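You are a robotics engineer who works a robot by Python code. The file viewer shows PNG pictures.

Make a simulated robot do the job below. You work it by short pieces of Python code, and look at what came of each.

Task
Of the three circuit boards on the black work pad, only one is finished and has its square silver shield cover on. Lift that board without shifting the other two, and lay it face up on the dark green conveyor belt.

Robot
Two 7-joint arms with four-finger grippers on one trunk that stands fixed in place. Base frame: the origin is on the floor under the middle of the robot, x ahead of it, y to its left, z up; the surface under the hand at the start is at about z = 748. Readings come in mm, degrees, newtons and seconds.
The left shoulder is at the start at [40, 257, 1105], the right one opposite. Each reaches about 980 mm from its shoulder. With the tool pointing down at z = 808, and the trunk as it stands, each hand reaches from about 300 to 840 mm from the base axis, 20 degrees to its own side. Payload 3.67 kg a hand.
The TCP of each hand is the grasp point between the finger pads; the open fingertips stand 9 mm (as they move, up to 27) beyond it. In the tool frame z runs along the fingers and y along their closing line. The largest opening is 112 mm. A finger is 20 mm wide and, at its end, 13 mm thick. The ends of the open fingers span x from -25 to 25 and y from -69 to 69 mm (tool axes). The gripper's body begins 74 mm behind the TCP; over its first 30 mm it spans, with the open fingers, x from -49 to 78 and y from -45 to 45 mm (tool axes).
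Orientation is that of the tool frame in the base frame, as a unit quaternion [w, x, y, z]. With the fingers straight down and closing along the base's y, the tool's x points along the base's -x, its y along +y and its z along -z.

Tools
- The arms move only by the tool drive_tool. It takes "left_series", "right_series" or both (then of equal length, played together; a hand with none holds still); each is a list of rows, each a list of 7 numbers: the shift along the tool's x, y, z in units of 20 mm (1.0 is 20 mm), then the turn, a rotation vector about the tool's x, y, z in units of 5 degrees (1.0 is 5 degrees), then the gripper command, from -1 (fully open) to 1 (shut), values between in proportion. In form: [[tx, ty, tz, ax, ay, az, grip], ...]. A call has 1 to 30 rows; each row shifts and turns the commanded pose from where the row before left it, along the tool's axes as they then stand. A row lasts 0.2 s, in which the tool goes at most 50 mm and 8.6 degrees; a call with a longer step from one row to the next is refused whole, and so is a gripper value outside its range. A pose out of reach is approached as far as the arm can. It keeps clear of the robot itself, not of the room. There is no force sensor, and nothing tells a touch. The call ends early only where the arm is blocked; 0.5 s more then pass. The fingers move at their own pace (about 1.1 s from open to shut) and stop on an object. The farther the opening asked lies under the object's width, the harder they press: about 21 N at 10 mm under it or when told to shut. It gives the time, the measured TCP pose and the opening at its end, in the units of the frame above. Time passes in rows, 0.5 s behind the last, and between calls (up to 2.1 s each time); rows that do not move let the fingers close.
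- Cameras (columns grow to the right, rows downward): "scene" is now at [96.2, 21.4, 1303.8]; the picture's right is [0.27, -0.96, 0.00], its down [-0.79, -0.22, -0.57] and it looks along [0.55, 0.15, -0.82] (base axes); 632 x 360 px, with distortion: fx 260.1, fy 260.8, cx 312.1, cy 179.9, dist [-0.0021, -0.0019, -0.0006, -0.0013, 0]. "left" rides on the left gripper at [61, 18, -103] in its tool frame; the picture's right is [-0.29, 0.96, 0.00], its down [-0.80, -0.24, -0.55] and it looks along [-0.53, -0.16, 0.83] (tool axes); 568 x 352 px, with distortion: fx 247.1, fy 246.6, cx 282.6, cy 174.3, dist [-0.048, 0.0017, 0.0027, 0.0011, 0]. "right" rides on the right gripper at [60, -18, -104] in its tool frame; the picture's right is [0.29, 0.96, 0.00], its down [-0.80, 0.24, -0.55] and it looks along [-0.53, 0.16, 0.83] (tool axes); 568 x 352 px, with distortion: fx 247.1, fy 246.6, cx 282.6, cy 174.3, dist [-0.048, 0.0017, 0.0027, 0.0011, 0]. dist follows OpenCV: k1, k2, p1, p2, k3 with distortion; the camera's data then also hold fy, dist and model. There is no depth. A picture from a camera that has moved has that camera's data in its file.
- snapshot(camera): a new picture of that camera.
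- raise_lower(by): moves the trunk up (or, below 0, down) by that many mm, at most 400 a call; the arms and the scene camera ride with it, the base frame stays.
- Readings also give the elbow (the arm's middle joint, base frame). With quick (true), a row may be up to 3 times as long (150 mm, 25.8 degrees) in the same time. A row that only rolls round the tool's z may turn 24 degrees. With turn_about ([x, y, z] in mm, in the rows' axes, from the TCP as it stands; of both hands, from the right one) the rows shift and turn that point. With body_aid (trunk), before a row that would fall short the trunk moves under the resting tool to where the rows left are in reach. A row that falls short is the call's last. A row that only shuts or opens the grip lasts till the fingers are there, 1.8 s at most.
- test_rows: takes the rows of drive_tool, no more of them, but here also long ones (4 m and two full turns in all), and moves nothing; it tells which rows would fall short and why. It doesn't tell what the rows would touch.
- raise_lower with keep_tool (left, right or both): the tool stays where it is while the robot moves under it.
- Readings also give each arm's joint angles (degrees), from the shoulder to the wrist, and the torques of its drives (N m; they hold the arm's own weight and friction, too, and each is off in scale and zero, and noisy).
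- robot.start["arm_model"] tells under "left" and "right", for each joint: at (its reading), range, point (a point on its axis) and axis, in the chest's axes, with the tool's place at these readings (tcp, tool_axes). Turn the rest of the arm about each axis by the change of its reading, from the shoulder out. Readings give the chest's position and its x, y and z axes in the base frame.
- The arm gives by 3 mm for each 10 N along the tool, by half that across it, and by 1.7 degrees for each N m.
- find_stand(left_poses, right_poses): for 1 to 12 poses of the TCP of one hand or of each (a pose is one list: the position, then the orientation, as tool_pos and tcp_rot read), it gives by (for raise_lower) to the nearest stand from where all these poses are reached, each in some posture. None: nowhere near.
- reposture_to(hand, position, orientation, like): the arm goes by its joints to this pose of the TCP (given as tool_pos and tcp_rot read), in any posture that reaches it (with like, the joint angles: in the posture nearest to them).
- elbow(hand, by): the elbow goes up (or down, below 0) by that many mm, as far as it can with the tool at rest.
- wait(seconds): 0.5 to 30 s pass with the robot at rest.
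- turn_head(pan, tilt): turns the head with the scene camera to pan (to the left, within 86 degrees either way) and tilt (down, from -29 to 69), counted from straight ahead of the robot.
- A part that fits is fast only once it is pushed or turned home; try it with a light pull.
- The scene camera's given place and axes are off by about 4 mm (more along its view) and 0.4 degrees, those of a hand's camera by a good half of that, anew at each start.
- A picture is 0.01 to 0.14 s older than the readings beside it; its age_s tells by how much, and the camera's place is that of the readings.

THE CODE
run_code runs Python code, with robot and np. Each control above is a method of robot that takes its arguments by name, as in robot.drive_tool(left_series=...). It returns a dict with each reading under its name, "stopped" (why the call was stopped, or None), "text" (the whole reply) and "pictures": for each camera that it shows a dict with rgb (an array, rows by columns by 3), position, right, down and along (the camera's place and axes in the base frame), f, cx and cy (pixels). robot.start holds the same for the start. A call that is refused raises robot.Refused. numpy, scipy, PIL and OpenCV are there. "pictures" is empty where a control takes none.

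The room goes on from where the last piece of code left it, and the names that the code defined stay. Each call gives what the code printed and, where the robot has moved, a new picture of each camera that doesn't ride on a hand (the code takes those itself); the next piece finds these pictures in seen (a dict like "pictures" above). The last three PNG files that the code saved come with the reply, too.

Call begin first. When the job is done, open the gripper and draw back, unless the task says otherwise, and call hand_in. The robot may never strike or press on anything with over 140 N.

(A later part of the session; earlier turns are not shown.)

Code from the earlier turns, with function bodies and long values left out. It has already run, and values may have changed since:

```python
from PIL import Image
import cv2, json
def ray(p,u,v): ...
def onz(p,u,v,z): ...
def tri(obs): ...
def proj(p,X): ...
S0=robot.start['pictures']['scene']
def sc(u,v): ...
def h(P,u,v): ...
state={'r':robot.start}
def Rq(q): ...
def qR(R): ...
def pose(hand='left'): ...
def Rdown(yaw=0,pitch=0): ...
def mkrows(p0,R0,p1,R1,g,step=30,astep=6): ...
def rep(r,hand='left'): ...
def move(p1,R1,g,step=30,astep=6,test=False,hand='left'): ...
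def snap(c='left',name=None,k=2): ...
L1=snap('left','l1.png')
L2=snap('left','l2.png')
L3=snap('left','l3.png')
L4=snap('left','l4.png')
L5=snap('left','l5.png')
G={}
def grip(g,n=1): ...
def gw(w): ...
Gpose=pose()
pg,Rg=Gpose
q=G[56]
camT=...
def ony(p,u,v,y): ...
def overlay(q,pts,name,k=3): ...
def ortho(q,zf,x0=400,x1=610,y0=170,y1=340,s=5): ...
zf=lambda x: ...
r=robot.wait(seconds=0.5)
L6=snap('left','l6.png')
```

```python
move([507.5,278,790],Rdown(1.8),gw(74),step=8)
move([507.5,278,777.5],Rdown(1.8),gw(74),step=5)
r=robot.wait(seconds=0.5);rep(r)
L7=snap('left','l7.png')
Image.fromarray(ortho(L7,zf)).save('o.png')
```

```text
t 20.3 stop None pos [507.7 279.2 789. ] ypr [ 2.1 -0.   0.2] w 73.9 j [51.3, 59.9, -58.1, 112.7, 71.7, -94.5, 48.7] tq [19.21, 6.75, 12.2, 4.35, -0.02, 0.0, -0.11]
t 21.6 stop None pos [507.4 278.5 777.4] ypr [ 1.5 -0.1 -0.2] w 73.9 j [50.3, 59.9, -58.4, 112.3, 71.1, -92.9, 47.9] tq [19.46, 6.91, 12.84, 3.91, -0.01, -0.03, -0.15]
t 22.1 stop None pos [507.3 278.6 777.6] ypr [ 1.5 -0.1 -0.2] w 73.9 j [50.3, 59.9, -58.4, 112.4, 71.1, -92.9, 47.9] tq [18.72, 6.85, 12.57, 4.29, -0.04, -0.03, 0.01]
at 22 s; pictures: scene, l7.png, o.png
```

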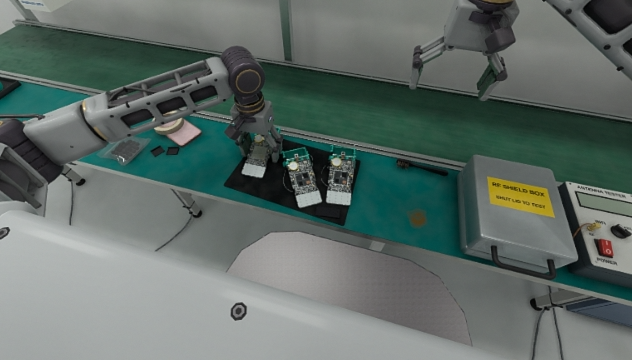

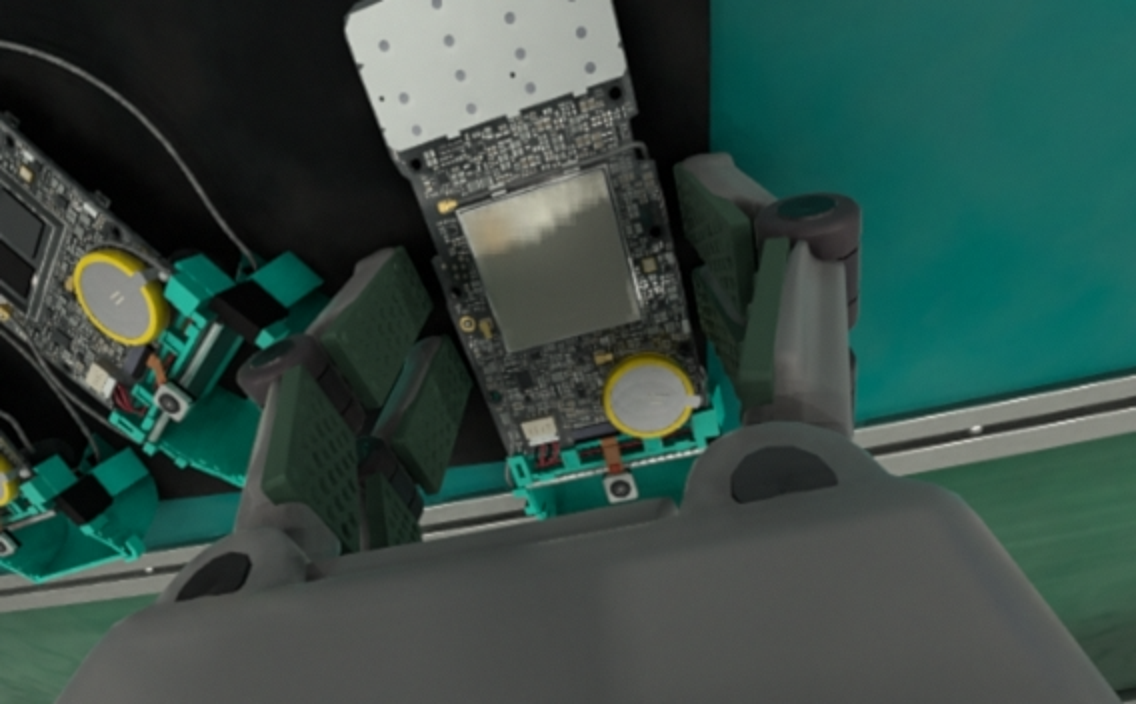

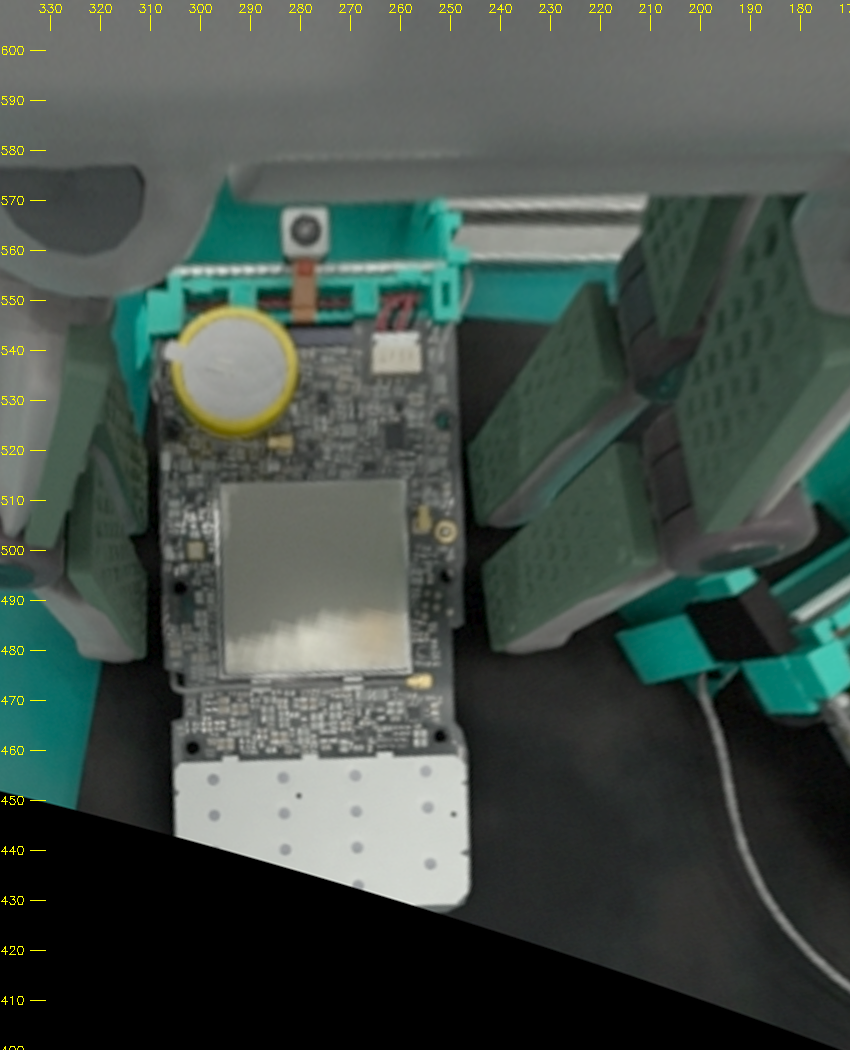

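```python
grip(gw(65)); grip(gw(57)); grip(gw(49),2)
L8=snap('left','l8.png')
graspPose=pose()
```

```text
t 22.7 stop None pos [507.3 278.9 777.9] ypr [ 1.4  0.  -0.5] w 64.7 j [50.3, 60.0, -58.3, 112.3, 71.2, -92.9, 47.8] tq [19.49, 6.68, 11.99, 3.83, -0.13, -0.15, -0.01]
t 23.3 stop None pos [507.3 278.7 778.7] ypr [ 1.5  0.  -0.3] w 59.8 j [50.4, 59.9, -58.3, 112.3, 71.2, -93.1, 47.9] tq [18.9, 5.84, 12.14, 4.31, 0.1, 0.1, -0.07]
t 24.1 stop None pos [507.3 278.7 778.7] ypr [ 1.5  0.  -0.3] w 59.8 j [50.3, 59.9, -58.3, 112.3, 71.3, -93.0, 47.9] tq [18.62, 6.76, 11.75, 3.46, 0.05, -0.13, -0.02]
at 24 s; pictures: scene, l8.png
```

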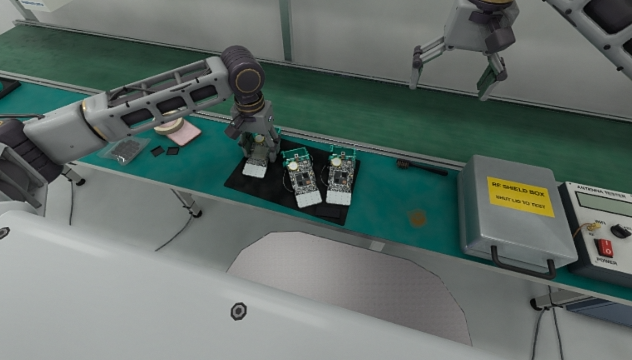

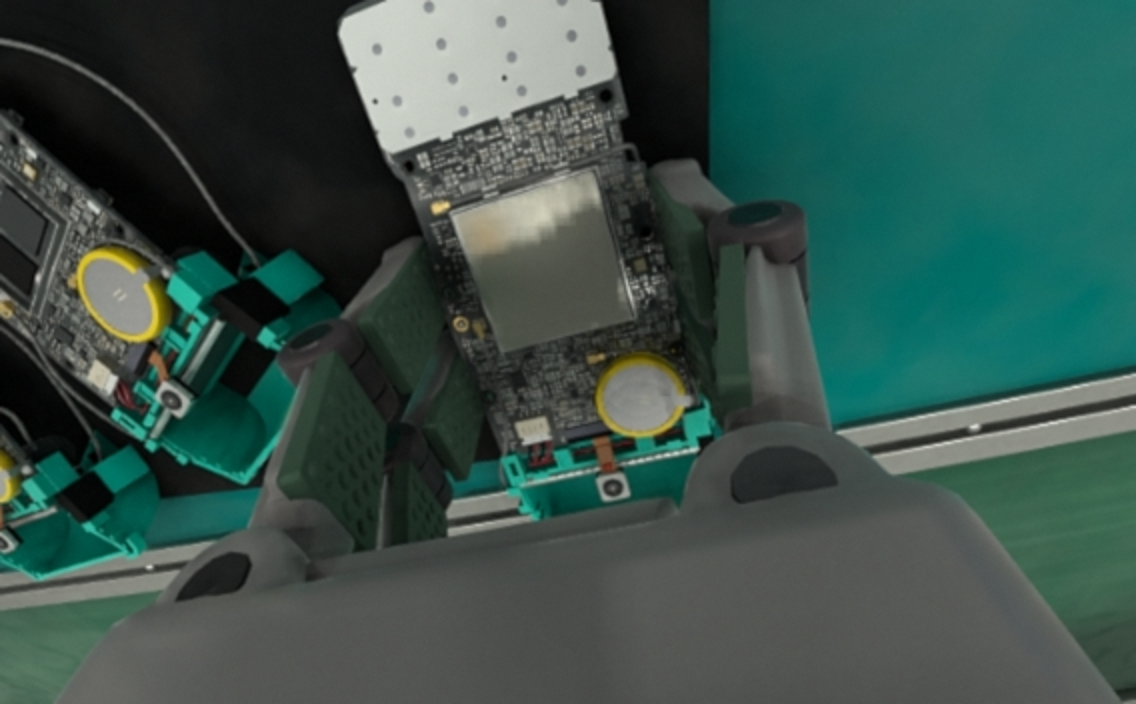

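```python
gH=gw(49)
p,R=pose()
move(p+[0,0,15],R,gH,step=4)
L9=snap('left','l9.png')
move(p+[0,0,70],R,gH,step=10)
L10=snap('left','l10.png')
```

```text
t 25.3 stop None pos [505.4 279.9 792.7] ypr [ 1.5  0.1 -0.3] w 59.8 j [51.2, 60.3, -57.4, 113.0, 72.5, -94.5, 48.1] tq [20.43, 6.55, 13.22, 4.12, 0.0, -0.1, 0.05]
t 26.8 stop None pos [507.7 276.  850.8] ypr [ 1.5  0.1 -0.3] w 59.8 j [55.2, 59.8, -54.2, 114.1, 76.6, -100.5, 49.2] tq [20.82, 6.34, 13.0, 2.86, 0.0, 0.01, -0.04]
at 27 s; pictures: scene, l9.png, l10.png
```

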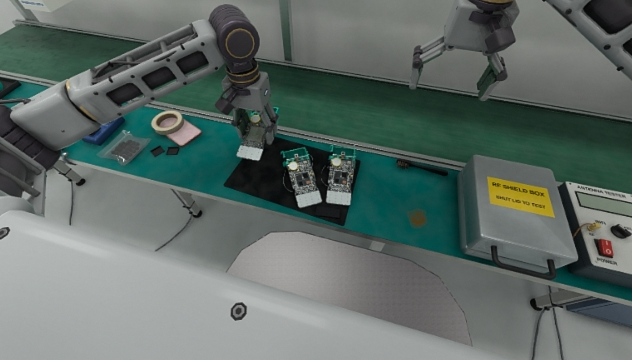

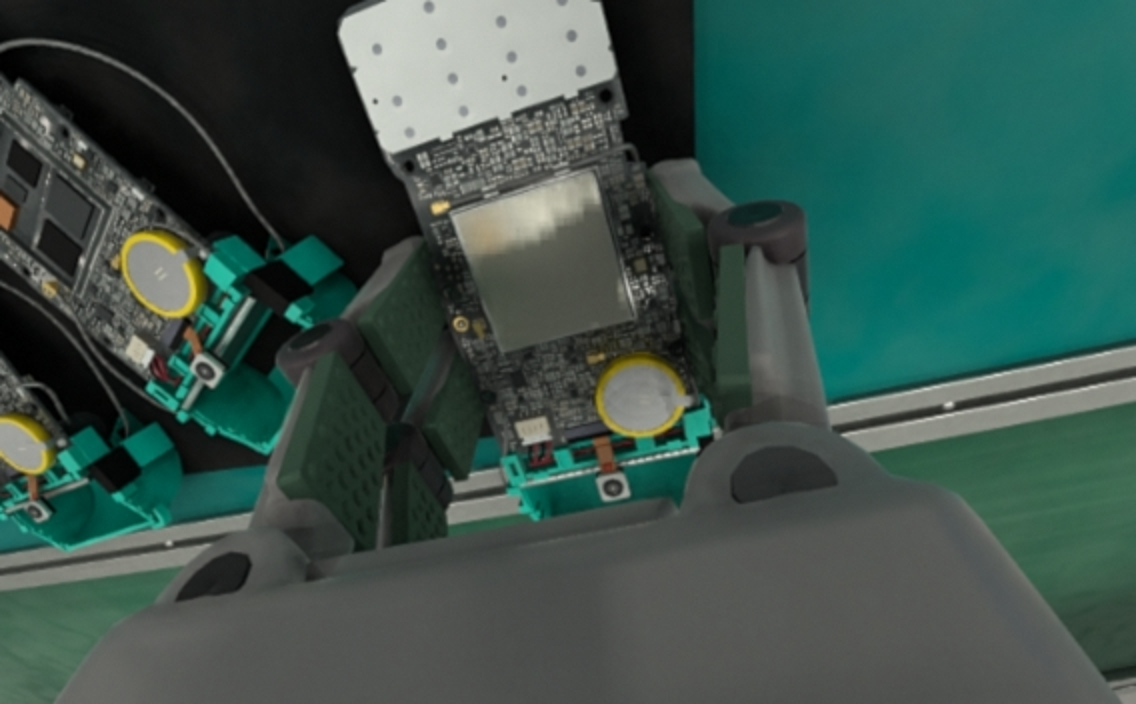

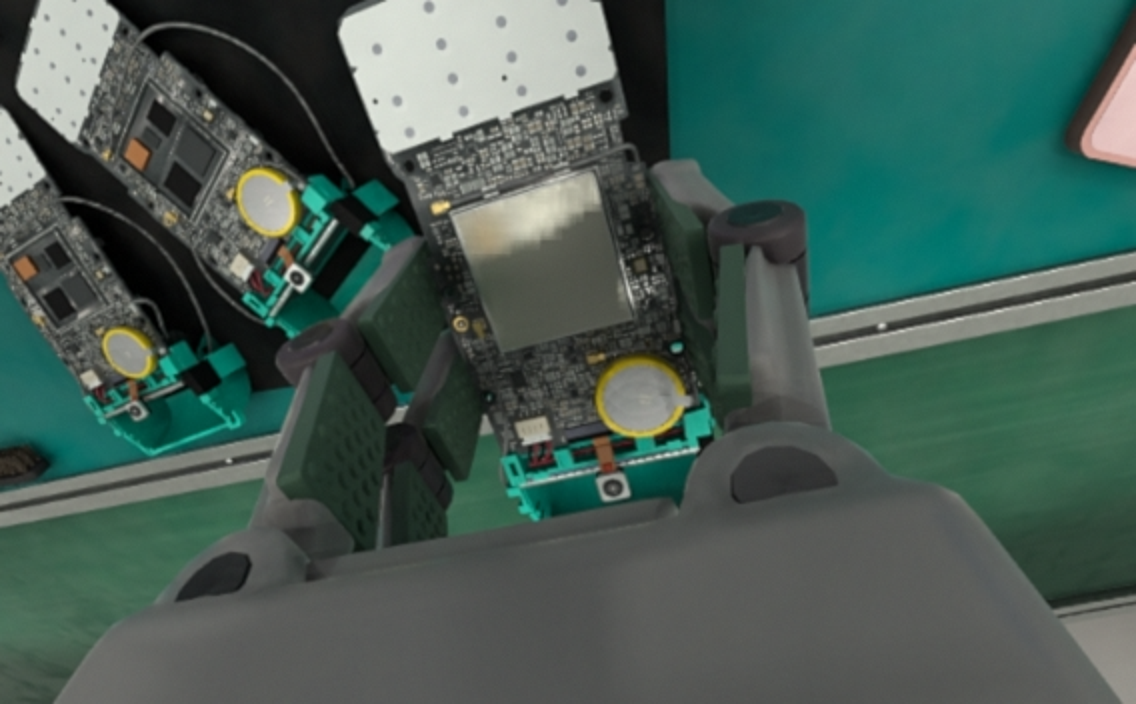

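```python
move([640,280,850],R,gH,step=20)
B1=snap('left','b1.png')
move([750,280,850],R,gH,step=20)
B2=snap('left','b2.png')
r=robot.wait(seconds=2);rep(r)
B3=snap('left')
print(np.abs(B2['rgb'].astype(float)-B3['rgb']).mean())
```

```text
t 28.6 stop None pos [641.3 281.8 849.4] ypr [ 1.5 -0.3 -0.2] w 59.8 j [64.4, 44.0, -57.7, 85.9, 70.4, -101.2, 36.1] tq [26.4, 4.2, 13.21, 4.2, -0.18, 0.11, -0.05]
t 30.3 stop None pos [748.4 277.7 850.9] ypr [ 1.5  0.  -0.5] w 59.8 j [74.2, 26.3, -59.9, 52.0, 64.9, -98.1, 21.5] tq [32.55, 0.61, 9.65, 5.99, 0.06, -0.06, -0.11]
t 32.3 stop None pos [748.6 277.4 850.7] ypr [ 1.5  0.  -0.5] w 59.8 j [74.2, 26.3, -59.9, 52.0, 64.9, -98.1, 21.5] tq [32.29, 1.18, 9.14, 4.78, -0.03, 0.03, -0.07]
1.5444258829492103
at 32 s; pictures: scene, b1.png, b2.png
```

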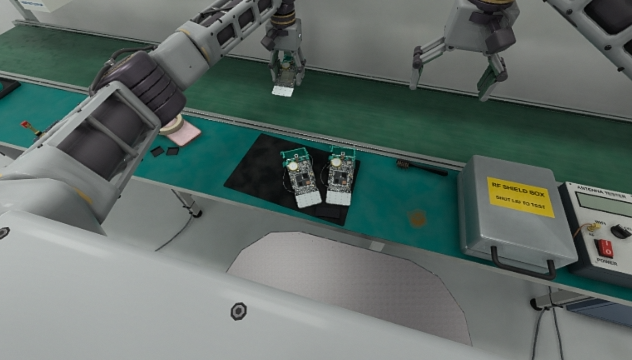

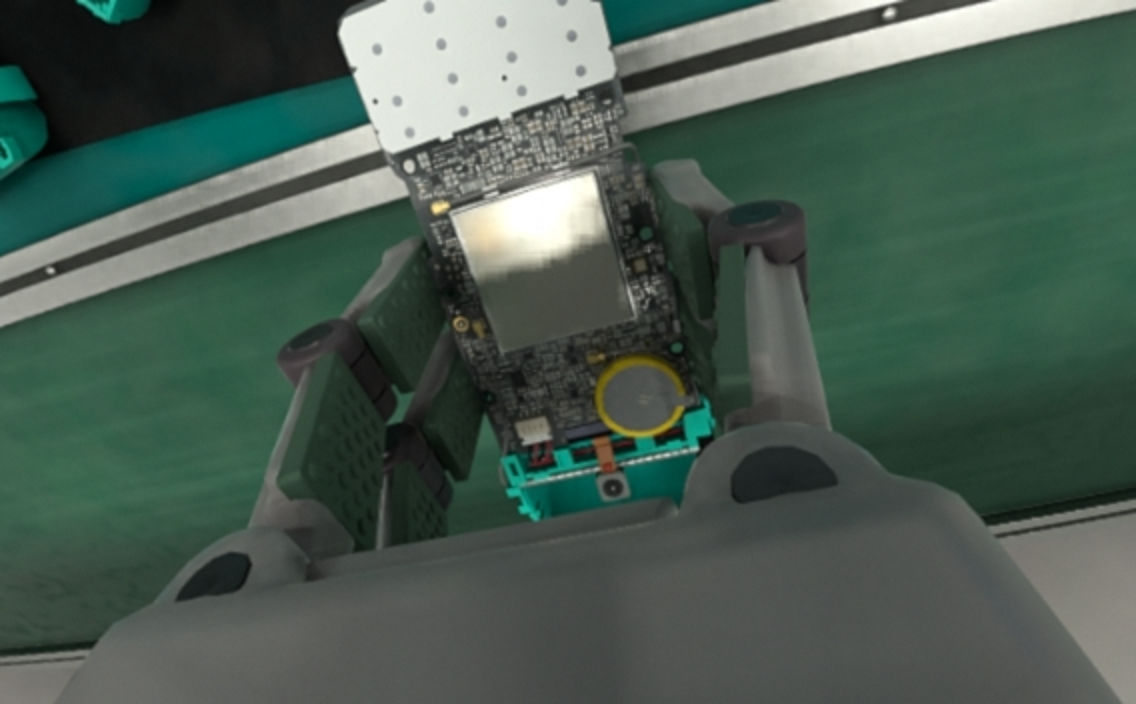

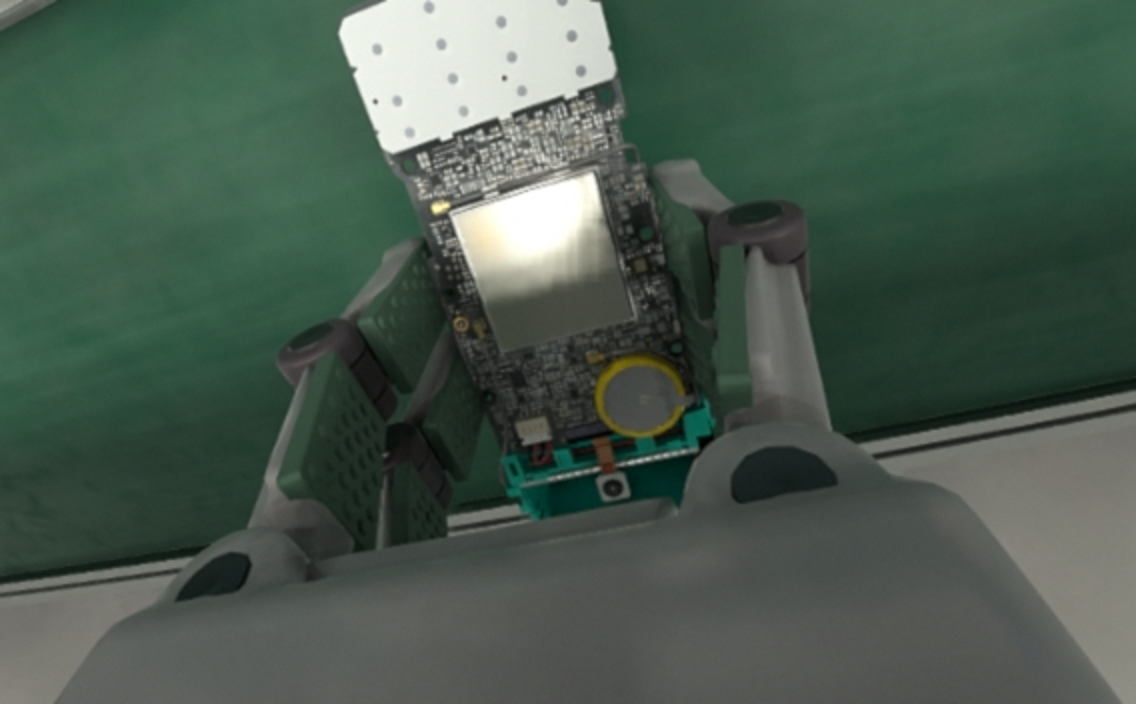

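```python
from scipy.ndimage import gaussian_filter
def patch(q,z,x0,x1,y0,y1):
    X,Y=np.meshgrid(np.arange(x0,x1,.5),np.arange(y0,y1,.5),indexing='ij')
    uv=proj(q,np.stack([X.ravel(),Y.ravel(),np.full(X.size,z)],1)).reshape(*X.shape,2).astype(np.float32)
    im=cv2.remap(q['rgb'][...,1].astype(np.float32),uv[...,0],uv[...,1],cv2.INTER_LINEAR)
    return im
def hp(a):
    b=gaussian_filter(a,(1.5,5))-gaussian_filter(a,(8,15)); b=b[10:-10,10:-10]; return (b-b.mean())/b.std()
for nm,(qa,qb),box in [('B1B2',(B1,B2),(665,760,375,440)),('L10B2',(L10,B2),(665,760,410,460)),('L10B1',(L10,B1),(630,740,410,460)),('B1B2r',(B1,B2),(660,740,90,150)),('L3B1',(L3,B1),(630,700,180,260))]:
    zs=np.arange(725,770,1.)
    c=[(hp(patch(qa,z,*box))*hp(patch(qb,z,*box))).mean() for z in zs]
    print(nm,zs[np.argmax(c)],round(max(c),2))
# far edge
for z in (740,745,750):
    print(z,onz(*h(B2,1100,387),z),onz(*h(B1,1100,495),z),onz(*h(B2,50,573),z),onz(*h(B1,50,651),z),onz(S0,300,66,z))
    print('  near',onz(*h(B1,900,66),z),onz(*h(L10,950,339),z),onz(*h(L7,1000,449),z))
```

```text
B1B2 754.0 0.05
L10B2 728.0 0.23
L10B1 743.0 0.64
B1B2r 769.0 0.0
L3B1 765.0 0.14
740 [928.5 543.8 740. ] [929.7 584.8 740. ] [ 927.7 -221.   740. ] [ 934.4 -341.7  740. ] [961.6 310.5 740. ]
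  near [623.5 418.  740. ] [627.7 449.1 740. ] [629.9 428.3 740. ]
745 [922.8 537.9 745. ] [921.4 578.  745. ] [ 922.1 -208.9  745. ] [ 926.  -326.6  745. ] [954.  307.9 745. ]
  near [622.5 415.2 745. ] [623.4 445.5 745. ] [623.3 423.6 745. ]
750 [917.2 532.1 750. ] [913.1 571.2 750. ] [ 916.4 -196.9  750. ] [ 917.6 -311.5  750. ] [946.3 305.4 750. ]
  near [621.4 412.3 750. ] [619.1 441.8 750. ] [616.8 418.8 750. ]
at 32 s; pictures: none, as the robot has not moved
```

```python
move([725,280,805],R,gH,step=12)
r=robot.wait(seconds=0.5);rep(r)
C1=snap('left')
move([755,280,805],R,gH,step=12)
r=robot.wait(seconds=0.5);rep(r)
C2=snap('left','c2.png')
for nm,(qa,qb),box in [('C1C2',(C1,C2),(690,780,350,410)),('C1C2b',(C1,C2),(720,820,365,440)),('C1C2r',(C1,C2),(690,750,140,210)),('B2C2',(B2,C2),(690,780,370,420)),('B2C1',(B2,C1),(690,780,370,420)),('B1C1',(B1,C1),(660,740,375,410))]:
    zs=np.arange(725,770,.5)
    c=[(hp(patch(qa,z,*box))*hp(patch(qb,z,*box))).mean() for z in zs]
    print(nm,zs[np.argmax(c)],round(max(c),2))
```

```text
t 33.6 stop None pos [726.  280.5 803.8] ypr [ 1.5 -0.1 -0.5] w 59.8 j [69.4, 30.7, -61.7, 59.5, 66.2, -94.9, 24.7] tq [30.55, 2.35, 11.19, 5.51, 0.13, 0.01, 0.02]
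t 34.1 stop None pos [725.7 281.  805.5] ypr [ 1.5  0.  -0.5] w 59.8 j [69.4, 30.8, -61.6, 59.6, 66.3, -94.9, 24.8] tq [30.6, 2.93, 10.38, 5.39, 0.02, -0.01, -0.02]
t 35.2 stop None pos [755.9 278.2 804. ] ypr [1.4 0.  0. ] w 59.8 j [72.6, 24.7, -62.3, 48.0, 64.6, -93.4, 20.0] tq [31.52, 2.37, 9.09, 5.3, -0.07, 0.07, -0.02]
t 35.7 stop None pos [755.8 278.5 803.7] ypr [1.4 0.  0. ] w 59.8 j [72.6, 24.7, -62.3, 48.0, 64.7, -93.4, 19.9] tq [32.37, 1.5, 8.8, 5.17, -0.09, 0.01, -0.02]
C1C2 749.0 -0.02
C1C2b 749.5 0.92
C1C2r 743.0 0.12
B2C2 769.5 -0.29
B2C1 753.0 0.08
B1C1 767.5 0.35
at 36 s; pictures: scene, c2.png
```

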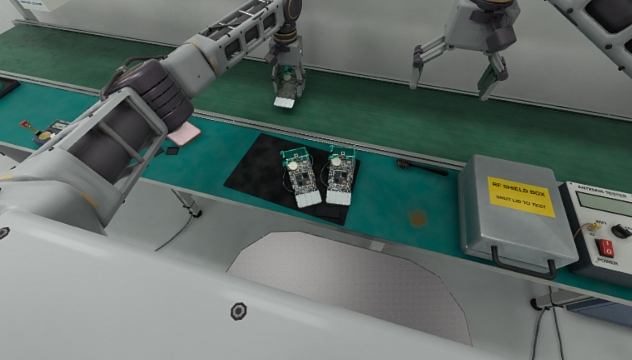

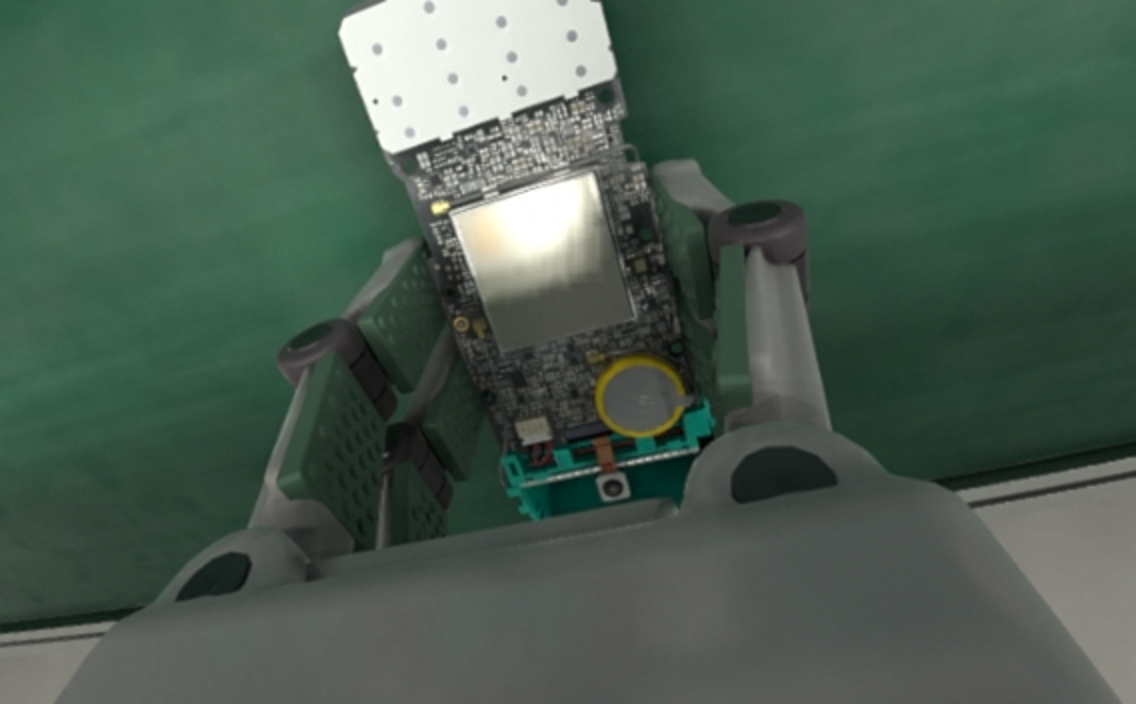

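```python
mask=np.zeros((352,568),np.uint8)
cv2.fillPoly(mask,[np.array([(3,3),(155,3),(180,100),(125,160),(105,250),(3,300)]),np.array([(330,3),(565,3),(565,220),(440,220),(415,85),(340,65)])],1)
def sweep(qa,qb,zs=np.arange(735,760,.5)):
    X,Y=np.meshgrid(np.arange(635,880,1.),np.arange(50,520,1.),indexing='ij')
    out=[]
    for z in zs:
        ims=[];ms=[]
        for q in (qa,qb):
            Xs=np.stack([X.ravel(),Y.ravel(),np.full(X.size,z)],1)-q['position']
            x=Xs@q['right']/(Xs@q['along']);y=Xs@q['down']/(Xs@q['along']);r2=x*x+y*y
            k1,k2,p1,p2,_=q['dist'];f=1+k1*r2+k2*r2*r2
            u=((x*f+2*p1*x*y+p2*(r2+2*x*x))*q['f']+q['cx']).reshape(X.shape).astype(np.float32)
            v=((y*f+p1*(r2+2*y*y)+2*p2*x*y)*q['fy']+q['cy']).reshape(X.shape).astype(np.float32)
            im=cv2.remap(q['rgb'][...,1].astype(np.float32),u,v,cv2.INTER_LINEAR)
            ms.append(cv2.remap(mask,u,v,cv2.INTER_NEAREST));ims.append(gaussian_filter(im,(0.8,2))-gaussian_filter(im,(3,4)))
        m=cv2.erode(ms[0]&ms[1],np.ones((21,21),np.uint8),borderValue=0)>0
        out.append(np.corrcoef(ims[0][m],ims[1][m])[0,1] if m.sum()>100 else -1)
    return zs[np.argmax(out)],round(max(out),2),m.sum()
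for nm,a,b in [('B1B2',B1,B2),('B1C1',B1,C1),('B1C2',B1,C2),('C1C2',C1,C2),('B2C2',B2,C2),('L10B2',L10,B2),('L10B1',L10,B1),('L10C1',L10,C1)]:
    print(nm,sweep(a,b))
```

```text
B1B2 (np.float64(743.5), np.float64(0.84), np.int64(5670))
B1C1 (np.float64(742.5), np.float64(0.88), np.int64(3128))
B1C2 (np.float64(745.0), np.float64(0.88), np.int64(1694))
C1C2 (np.float64(748.5), np.float64(0.87), np.int64(12891))
B2C2 (np.float64(738.0), np.float64(0.8), np.int64(15112))
L10B2 (np.float64(735.0), -1, np.int64(0))
L10B1 (np.float64(743.0), np.float64(0.88), np.int64(1941))
L10C1 (np.float64(735.0), -1, np.int64(0))
at 36 s; pictures: none, as the robot has not moved
```

```python
move([752,279,781],R,gH,step=6)
r=robot.wait(seconds=0.5);rep(r)
ref=snap('left')
def shift(q,box):
    x0,y0,x1,y1=box
    a=ref['rgb'][y0:y1,x0:x1].mean(2).astype(np.float32);b=q['rgb'][y0:y1,x0:x1].mean(2).astype(np.float32)
    W=np.eye(2,3,dtype=np.float32)
    _,W=cv2.findTransformECC(a,b,W,cv2.MOTION_TRANSLATION)
    return [round(float(v),2) for v in W[:,2]]
def stepdown(d,g):
    r=robot.drive_tool(left_series=[[0,0,d/20,0,0,0,g],[0,0,0,0,0,0,g]]);rep(r)
    q=snap('left');s=shift(q,(185,10,300,70)),shift(q,(255,205,330,250));print('   shift',s);return s,q
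for i in range(4):
    s,q=stepdown(2,gH)
    if np.abs(s).max()>0.3: break
Image.fromarray(q['rgb']).resize((1136,704),Image.BICUBIC).save('d.png')
```

```text
t 37.1 stop None pos [751.7 280.9 781.5] ypr [ 1.3  0.  -0.5] w 59.8 j [70.6, 24.9, -62.0, 47.9, 64.4, -91.4, 19.6] tq [31.41, 2.05, 9.21, 5.77, -0.1, 0.0, 0.0]
t 37.6 stop None pos [751.6 280.9 781.5] ypr [ 1.3  0.  -0.5] w 59.8 j [70.6, 24.9, -62.0, 47.9, 64.4, -91.5, 19.6] tq [32.31, 1.8, 9.41, 5.56, -0.05, -0.02, -0.01]
t 38.7 stop None pos [752.2 279.9 779. ] ypr [ 1.3 -0.1 -0.5] w 59.8 j [70.3, 25.1, -62.0, 48.3, 64.3, -91.3, 19.7] tq [33.06, 1.32, 9.55, 5.13, 0.07, 0.05, -0.07]
   shift ([0.01, -0.0], [0.02, 0.01])
t 39.2 stop None pos [751.7 279.6 776.9] ypr [ 1.3 -0.1 -0.5] w 59.8 j [70.2, 25.0, -62.0, 48.1, 64.3, -91.2, 19.7] tq [31.86, 2.81, 8.61, 5.94, -0.1, 0.02, -0.03]
   shift ([0.02, -0.01], [0.02, 0.0])
t 39.7 stop None pos [752.  279.  774.3] ypr [ 1.3  0.  -0.5] w 59.8 j [70.1, 24.8, -62.0, 47.6, 64.2, -90.9, 19.4] tq [31.52, 2.17, 8.57, 5.59, -0.11, 0.15, 0.04]
   shift ([0.02, 0.0], [0.01, -0.01])
t 40.2 stop None pos [751.4 279.5 773.7] ypr [ 1.3  0.  -0.5] w 59.8 j [70.0, 24.8, -62.0, 47.7, 64.2, -90.9, 19.5] tq [32.12, 2.11, 8.3, 5.46, -0.15, -0.14, -0.01]
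   shift ([0.01, 0.01], [0.0, -0.01])
at 40 s; pictures: scene, d.png
```

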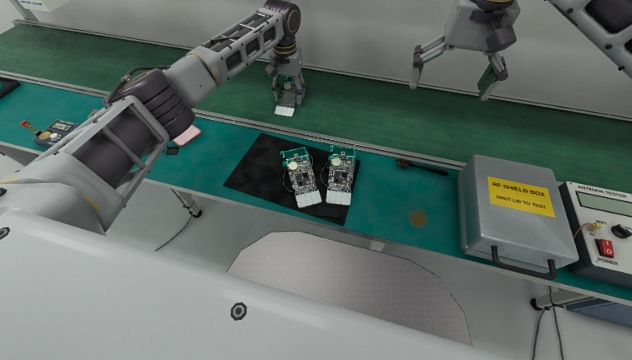

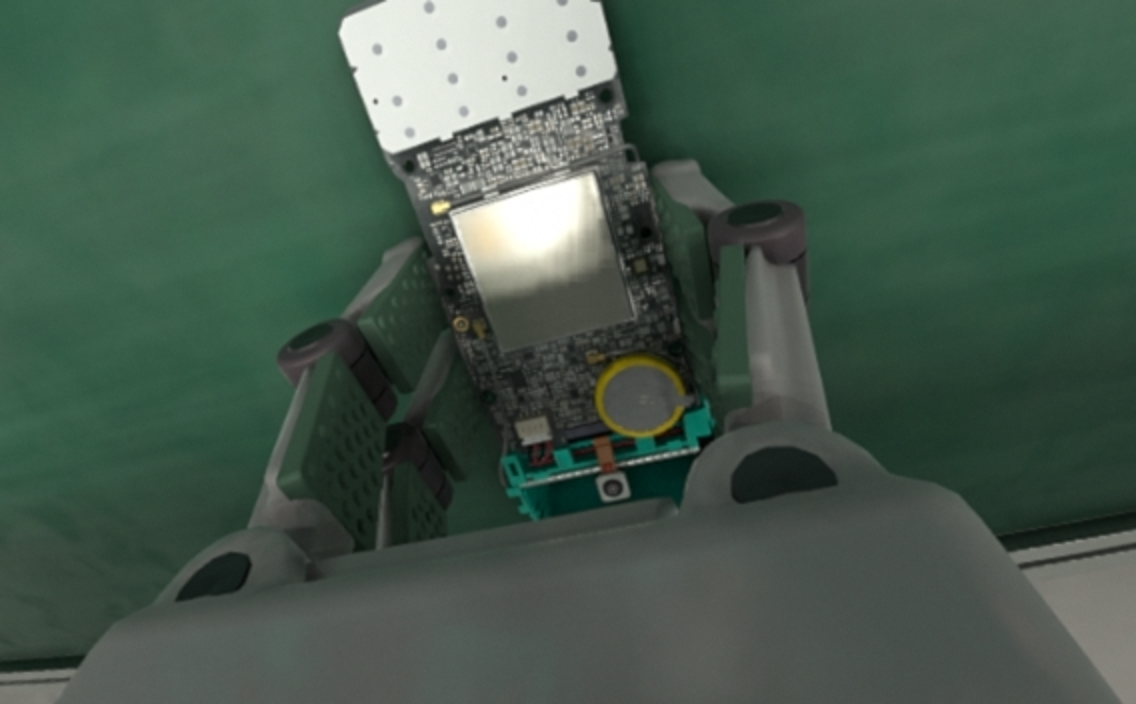

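```python
for i in range(3):
    s,q=stepdown(1.5,gH)
    if np.abs(s).max()>0.1 or state['r']['left_joint torques'][0]<29.5: break
Image.fromarray(q['rgb']).resize((1136,704),Image.BICUBIC).save('d.png')
```

```text
t 40.7 stop None pos [751.7 279.4 773.7] ypr [ 1.5  0.  -0.5] w 59.8 j [70.1, 24.6, -62.0, 47.4, 64.1, -90.8, 19.4] tq [30.84, 1.69, 8.07, 4.64, -0.07, 0.27, 0.0]
   shift ([0.02, 0.02], [-0.01, 0.01])
t 41.3 stop None pos [751.7 279.4 773.7] ypr [ 1.4  0.  -0.5] w 59.8 j [70.0, 24.6, -62.0, 47.4, 64.0, -90.8, 19.4] tq [27.75, 0.93, 7.51, 5.12, 0.15, 0.24, 0.0]
   shift ([0.0, 0.02], [0.0, -0.0])
at 41 s; pictures: scene, d.png
```

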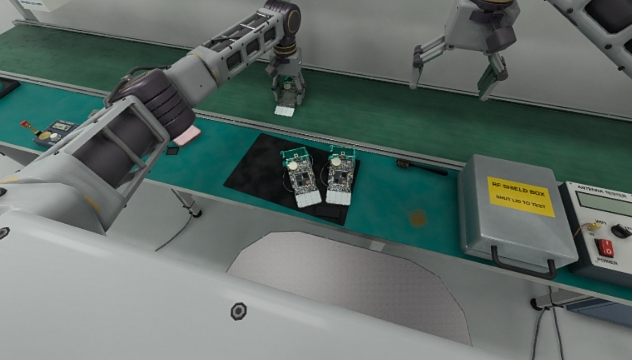

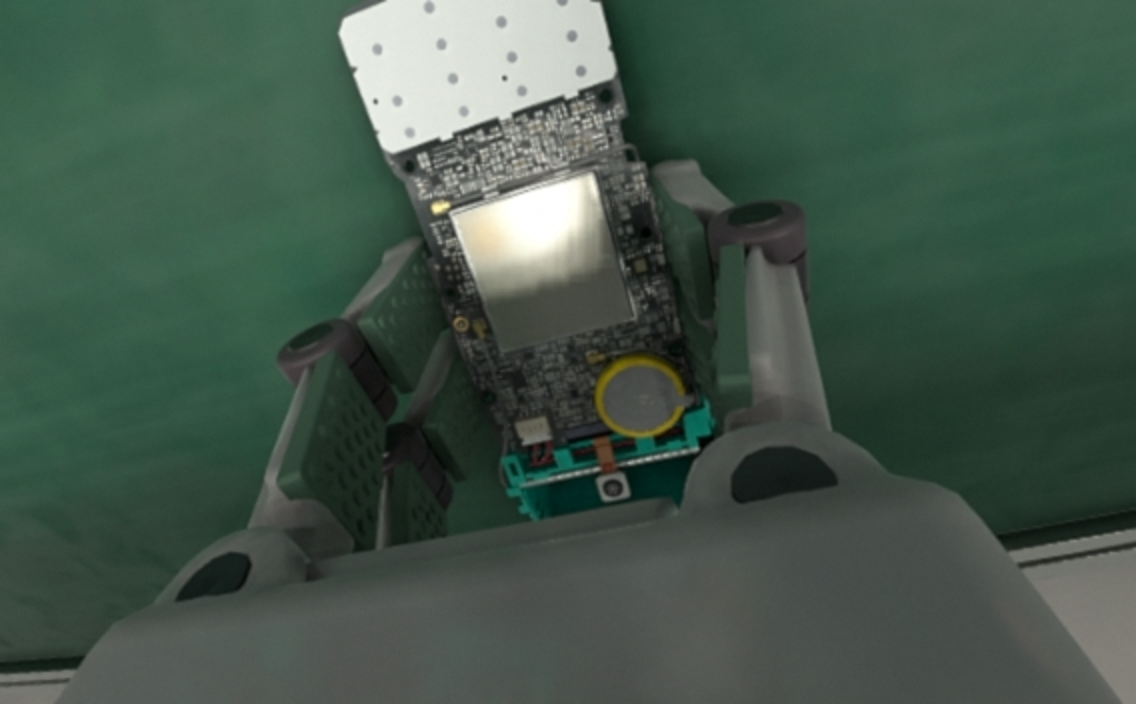

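```python
r=robot.drive_tool(left_series=[[0,0,-2/20,0,0,0,gH],[0,0,0,0,0,0,gH]]);rep(r)
grip(gw(58));grip(gw(66));grip(gw(90))
E0=snap('left','e0.png')
p,Rr=pose()
move(p+[0,0,50],Rr,gw(90),step=10)
move([725,280,900],Rr,-1,step=20)
E1=snap('left','e1.png')
```

```text
t 41.9 stop None pos [751.1 279.9 773.7] ypr [ 1.4  0.  -0.6] w 59.8 j [69.9, 24.9, -61.9, 47.9, 64.1, -90.9, 19.5] tq [30.33, 3.16, 8.5, 4.75, -0.01, -0.19, -0.05]
t 42.5 stop None pos [751.1 281.5 772.9] ypr [ 1.4  0.1 -0.6] w 59.8 j [70.0, 24.7, -61.9, 47.5, 64.1, -90.9, 19.3] tq [30.98, 1.56, 8.85, 5.84, -0.11, 0.1, 0.0]
t 43.5 stop None pos [750.8 281.2 773. ] ypr [ 1.4  0.1 -0.6] w 65.2 j [70.0, 24.7, -61.9, 47.5, 64.1, -91.0, 19.4] tq [31.29, 1.84, 8.52, 5.37, 0.05, 0.05, 0.07]
t 44.4 stop None pos [750.3 281.4 771.7] ypr [ 1.3  0.2 -0.7] w 90.4 j [70.0, 24.7, -61.9, 47.3, 64.1, -91.0, 19.2] tq [31.22, 1.7, 8.56, 5.48, -0.08, 0.09, -0.01]
t 45.8 stop None pos [751.1 279.3 823.5] ypr [ 1.3  0.2 -0.7] w 90.4 j [72.9, 25.5, -60.3, 49.7, 64.3, -95.7, 20.2] tq [30.61, 2.17, 9.32, 5.92, -0.04, -0.12, 0.09]
t 48.1 stop stopped in row 5 (left hand): the arm was blocked; the commanded pose is now the measured one pos [720.8 282.9 847.2] ypr [1.6 2.3 0.5] w 112.1 j [72.4, 30.3, -60.4, 59.4, 66.7, -101.1, 24.8] tq [30.97, 2.21, 10.91, 5.12, -0.03, -0.23, 0.01]
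at 48 s; pictures: scene, e0.png, e1.png
```

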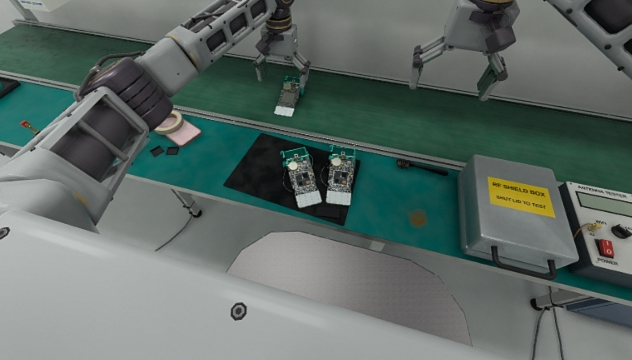

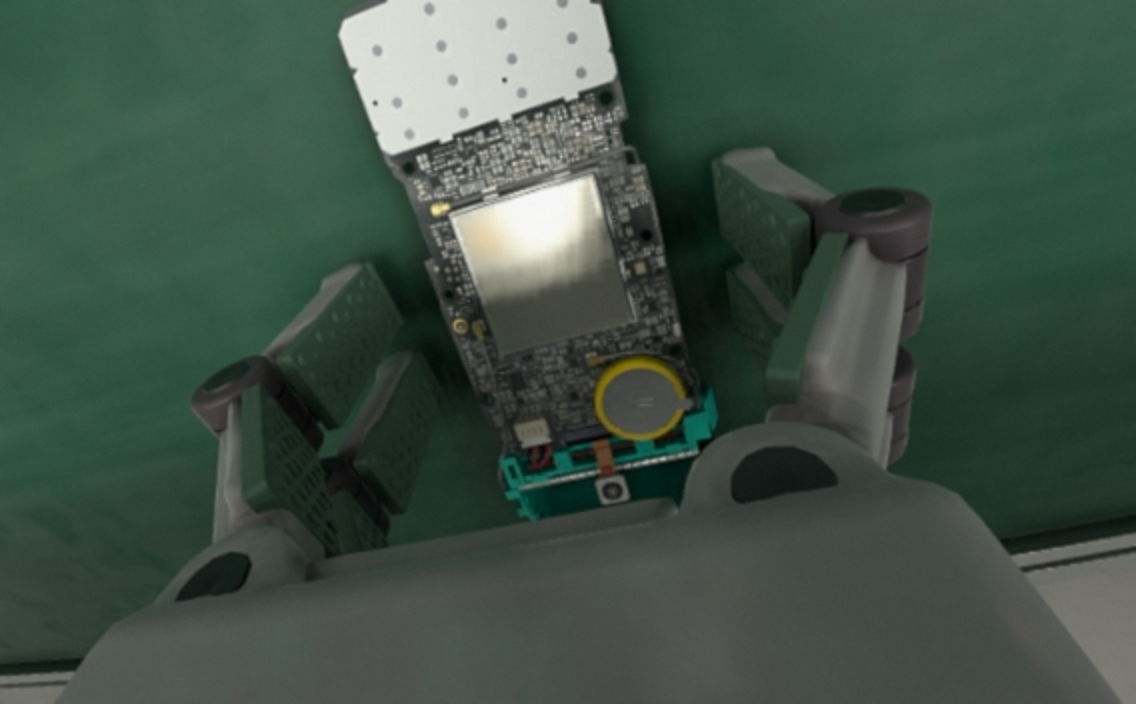

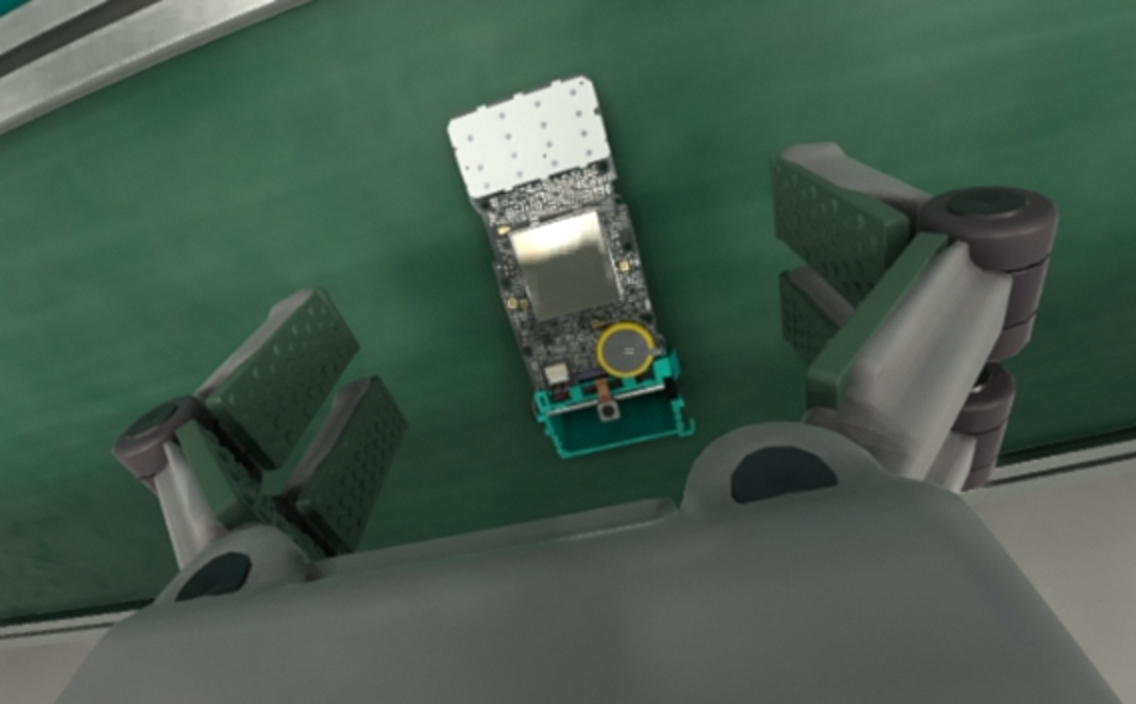

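```python
print(state['r']['text'])
r=robot.turn_head(pan=20,tilt=15);rep(r)
q=snap('scene','up.png',2)
```

```text
clock: 48.1
left_tool_pos: [720.8, 282.9, 847.2]
left_tcp_rot: [-0.02, -0.014, 1.0, 0.004]
left_grip_width: 112.1
left_joint angles: [72.4, 30.3, -60.4, 59.4, 66.7, -101.1, 24.8]
left_joint torques: [30.97, 2.21, 10.91, 5.12, -0.03, -0.23, 0.01]
left_elbow: [348.7, 410.5, 1021.7]
right_tool_pos: [574.6, -111.5, 1001.5]
right_tcp_rot: [-0.001, 0.0, 1.0, -0.001]
right_grip_width: 112.2
right_joint angles: [85.1, 32.6, -67.3, 93.9, -93.2, 110.3, -120.1]
right_joint torques: [28.27, -0.31, 13.07, 0.3, 0.32, -0.04, 0.01]
right_elbow: [354.1, -421.8, 1089.8]
left joints allow a turn about the tool's z of: [190.0, -150.0]
trunk travel left (down, up): [-224.0, 290.0]
chest position: [7.2, 1.3, 1103.0]
chest axes: [[1.0, 0.0001, -0.006], [-0.0001, 1.0, -0.0005], [0.006, 0.0005, 1.0]]
head pan, tilt: [15.6, 55.0]
stopped in row 5 (left hand): the arm was blocked; the commanded pose is now the measured one
t 49.6 stop None pos [720.5 283.3 847.9] ypr [1.6 2.3 0.5] w 112.1 j [72.4, 30.4, -60.3, 59.5, 66.7, -101.1, 24.9] tq [30.61, 2.02, 10.09, 4.53, -0.14, -0.07, 0.06]
at 50 s; pictures: scene, up.png
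```

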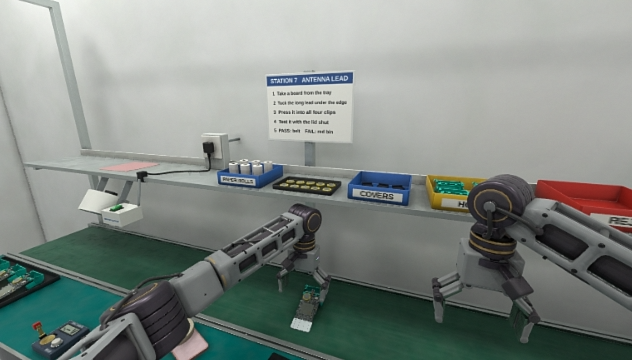

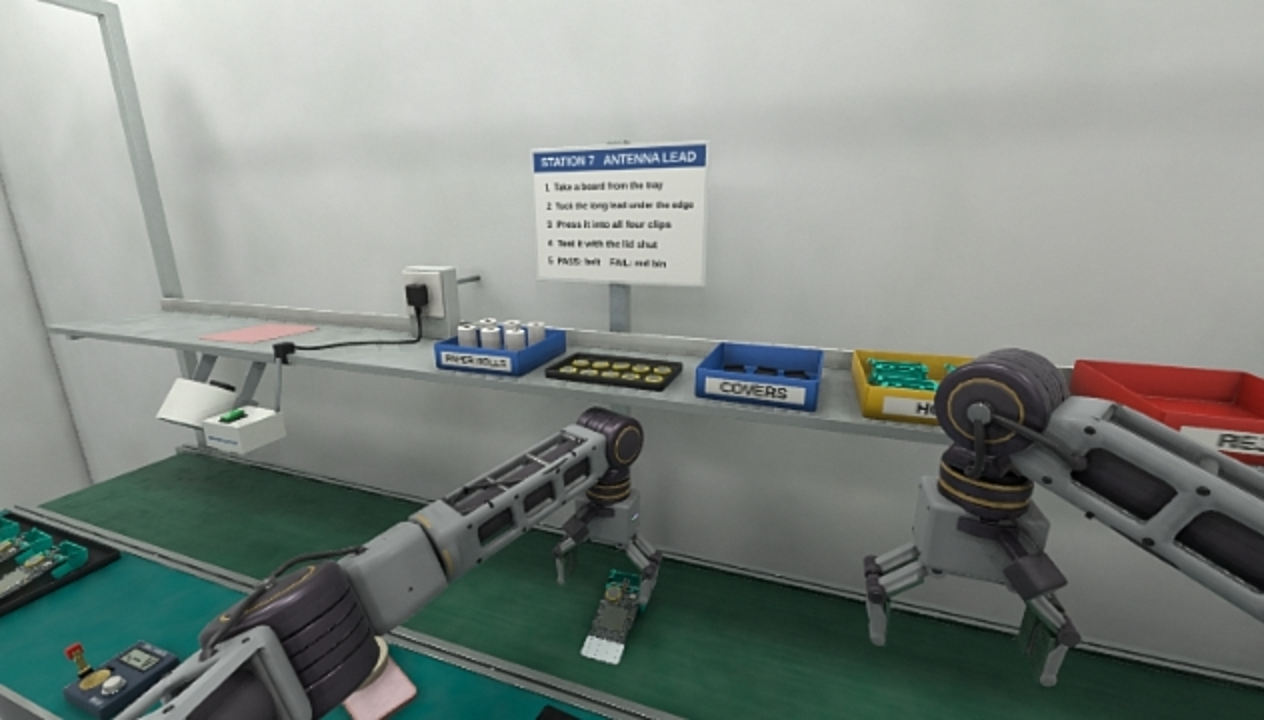

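```python
move([660,285,842],Rdown(1.5),-1,step=12)
move([520,320,850],Rdown(0),-1,step=20)
q=snap('scene')
Image.fromarray(q['rgb']).crop((180,120,520,240)).resize((1360,480),Image.BICUBIC).save('shelf.png')
move([500,290,860],Rdown(0),-1,step=20)
Z=snap('left')
for nm,obs in [('coin2',[h(L1,342,257),h(L2,263,263),h(L3,403,116)]),('coin3',[h(L2,137,399),h(L3,235,291),h(G[80],141,355)])]:
    X,e=tri(obs);print(nm,X,e,(proj(Z,X)+.5)*2-.5)
Image.fromarray(Z['rgb']).resize((1136,704),Image.BICUBIC).save('z.png')
move([500,460,950],Rdown(0),-1,step=25)
r=robot.turn_head(pan=15.6,tilt=55);rep(r)
S1=snap('scene')
both=np.vstack([S0['rgb'][60:240,180:420],S1['rgb'][60:240,180:420]])
Image.fromarray(both).resize((840,1260),Image.BICUBIC).save('cmp.png')
```

```text
t 51.3 stop None pos [660.2 285.3 842.5] ypr [1.6 0.2 0. ] w 112.1 j [65.1, 40.9, -57.4, 80.2, 68.5, -101.5, 33.3] tq [27.34, 3.11, 11.93, 4.93, -0.14, 0.06, -0.03]
t 53.9 stop None pos [518.1 321.  846.5] ypr [ 0.  -0.1 -0.1] w 112.1 j [53.9, 63.2, -52.5, 111.2, 76.8, -99.2, 41.6] tq [19.15, 7.09, 12.28, 3.07, -0.12, -0.06, -0.06]
t 54.8 stop None pos [502.4 287.  861.9] ypr [ 0.1 -0.2 -0. ] w 112.1 j [54.6, 61.5, -52.1, 115.6, 77.3, -101.7, 47.3] tq [19.06, 5.68, 12.51, 2.76, -0.01, -0.08, -0.02]
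coin2 [467.5 173.  776.3] [0.4, 0.3, 0.1] [[263.9 218.6]]
coin3 [508.5  70.2 776.8] [0.4, 0.2, 0.5] [[138.2 361.9]]
t 56.8 stop None pos [500.  464.5 949.7] ypr [-0.2 -0.  -0.1] w 112.1 j [56.3, 78.0, -42.9, 106.1, 87.3, -105.1, 24.7] tq [17.56, 9.49, 13.38, 1.2, -0.05, -0.07, 0.0]
t 58.2 stop None pos [500.  464.2 949.5] ypr [-0.2  0.1 -0. ] w 112.1 j [56.3, 78.0, -42.9, 106.2, 87.2, -105.1, 24.8] tq [16.41, 8.85, 13.19, 0.99, 0.0, -0.07, 0.02]
at 58 s; pictures: scene, shelf.png, z.png, cmp.png
```

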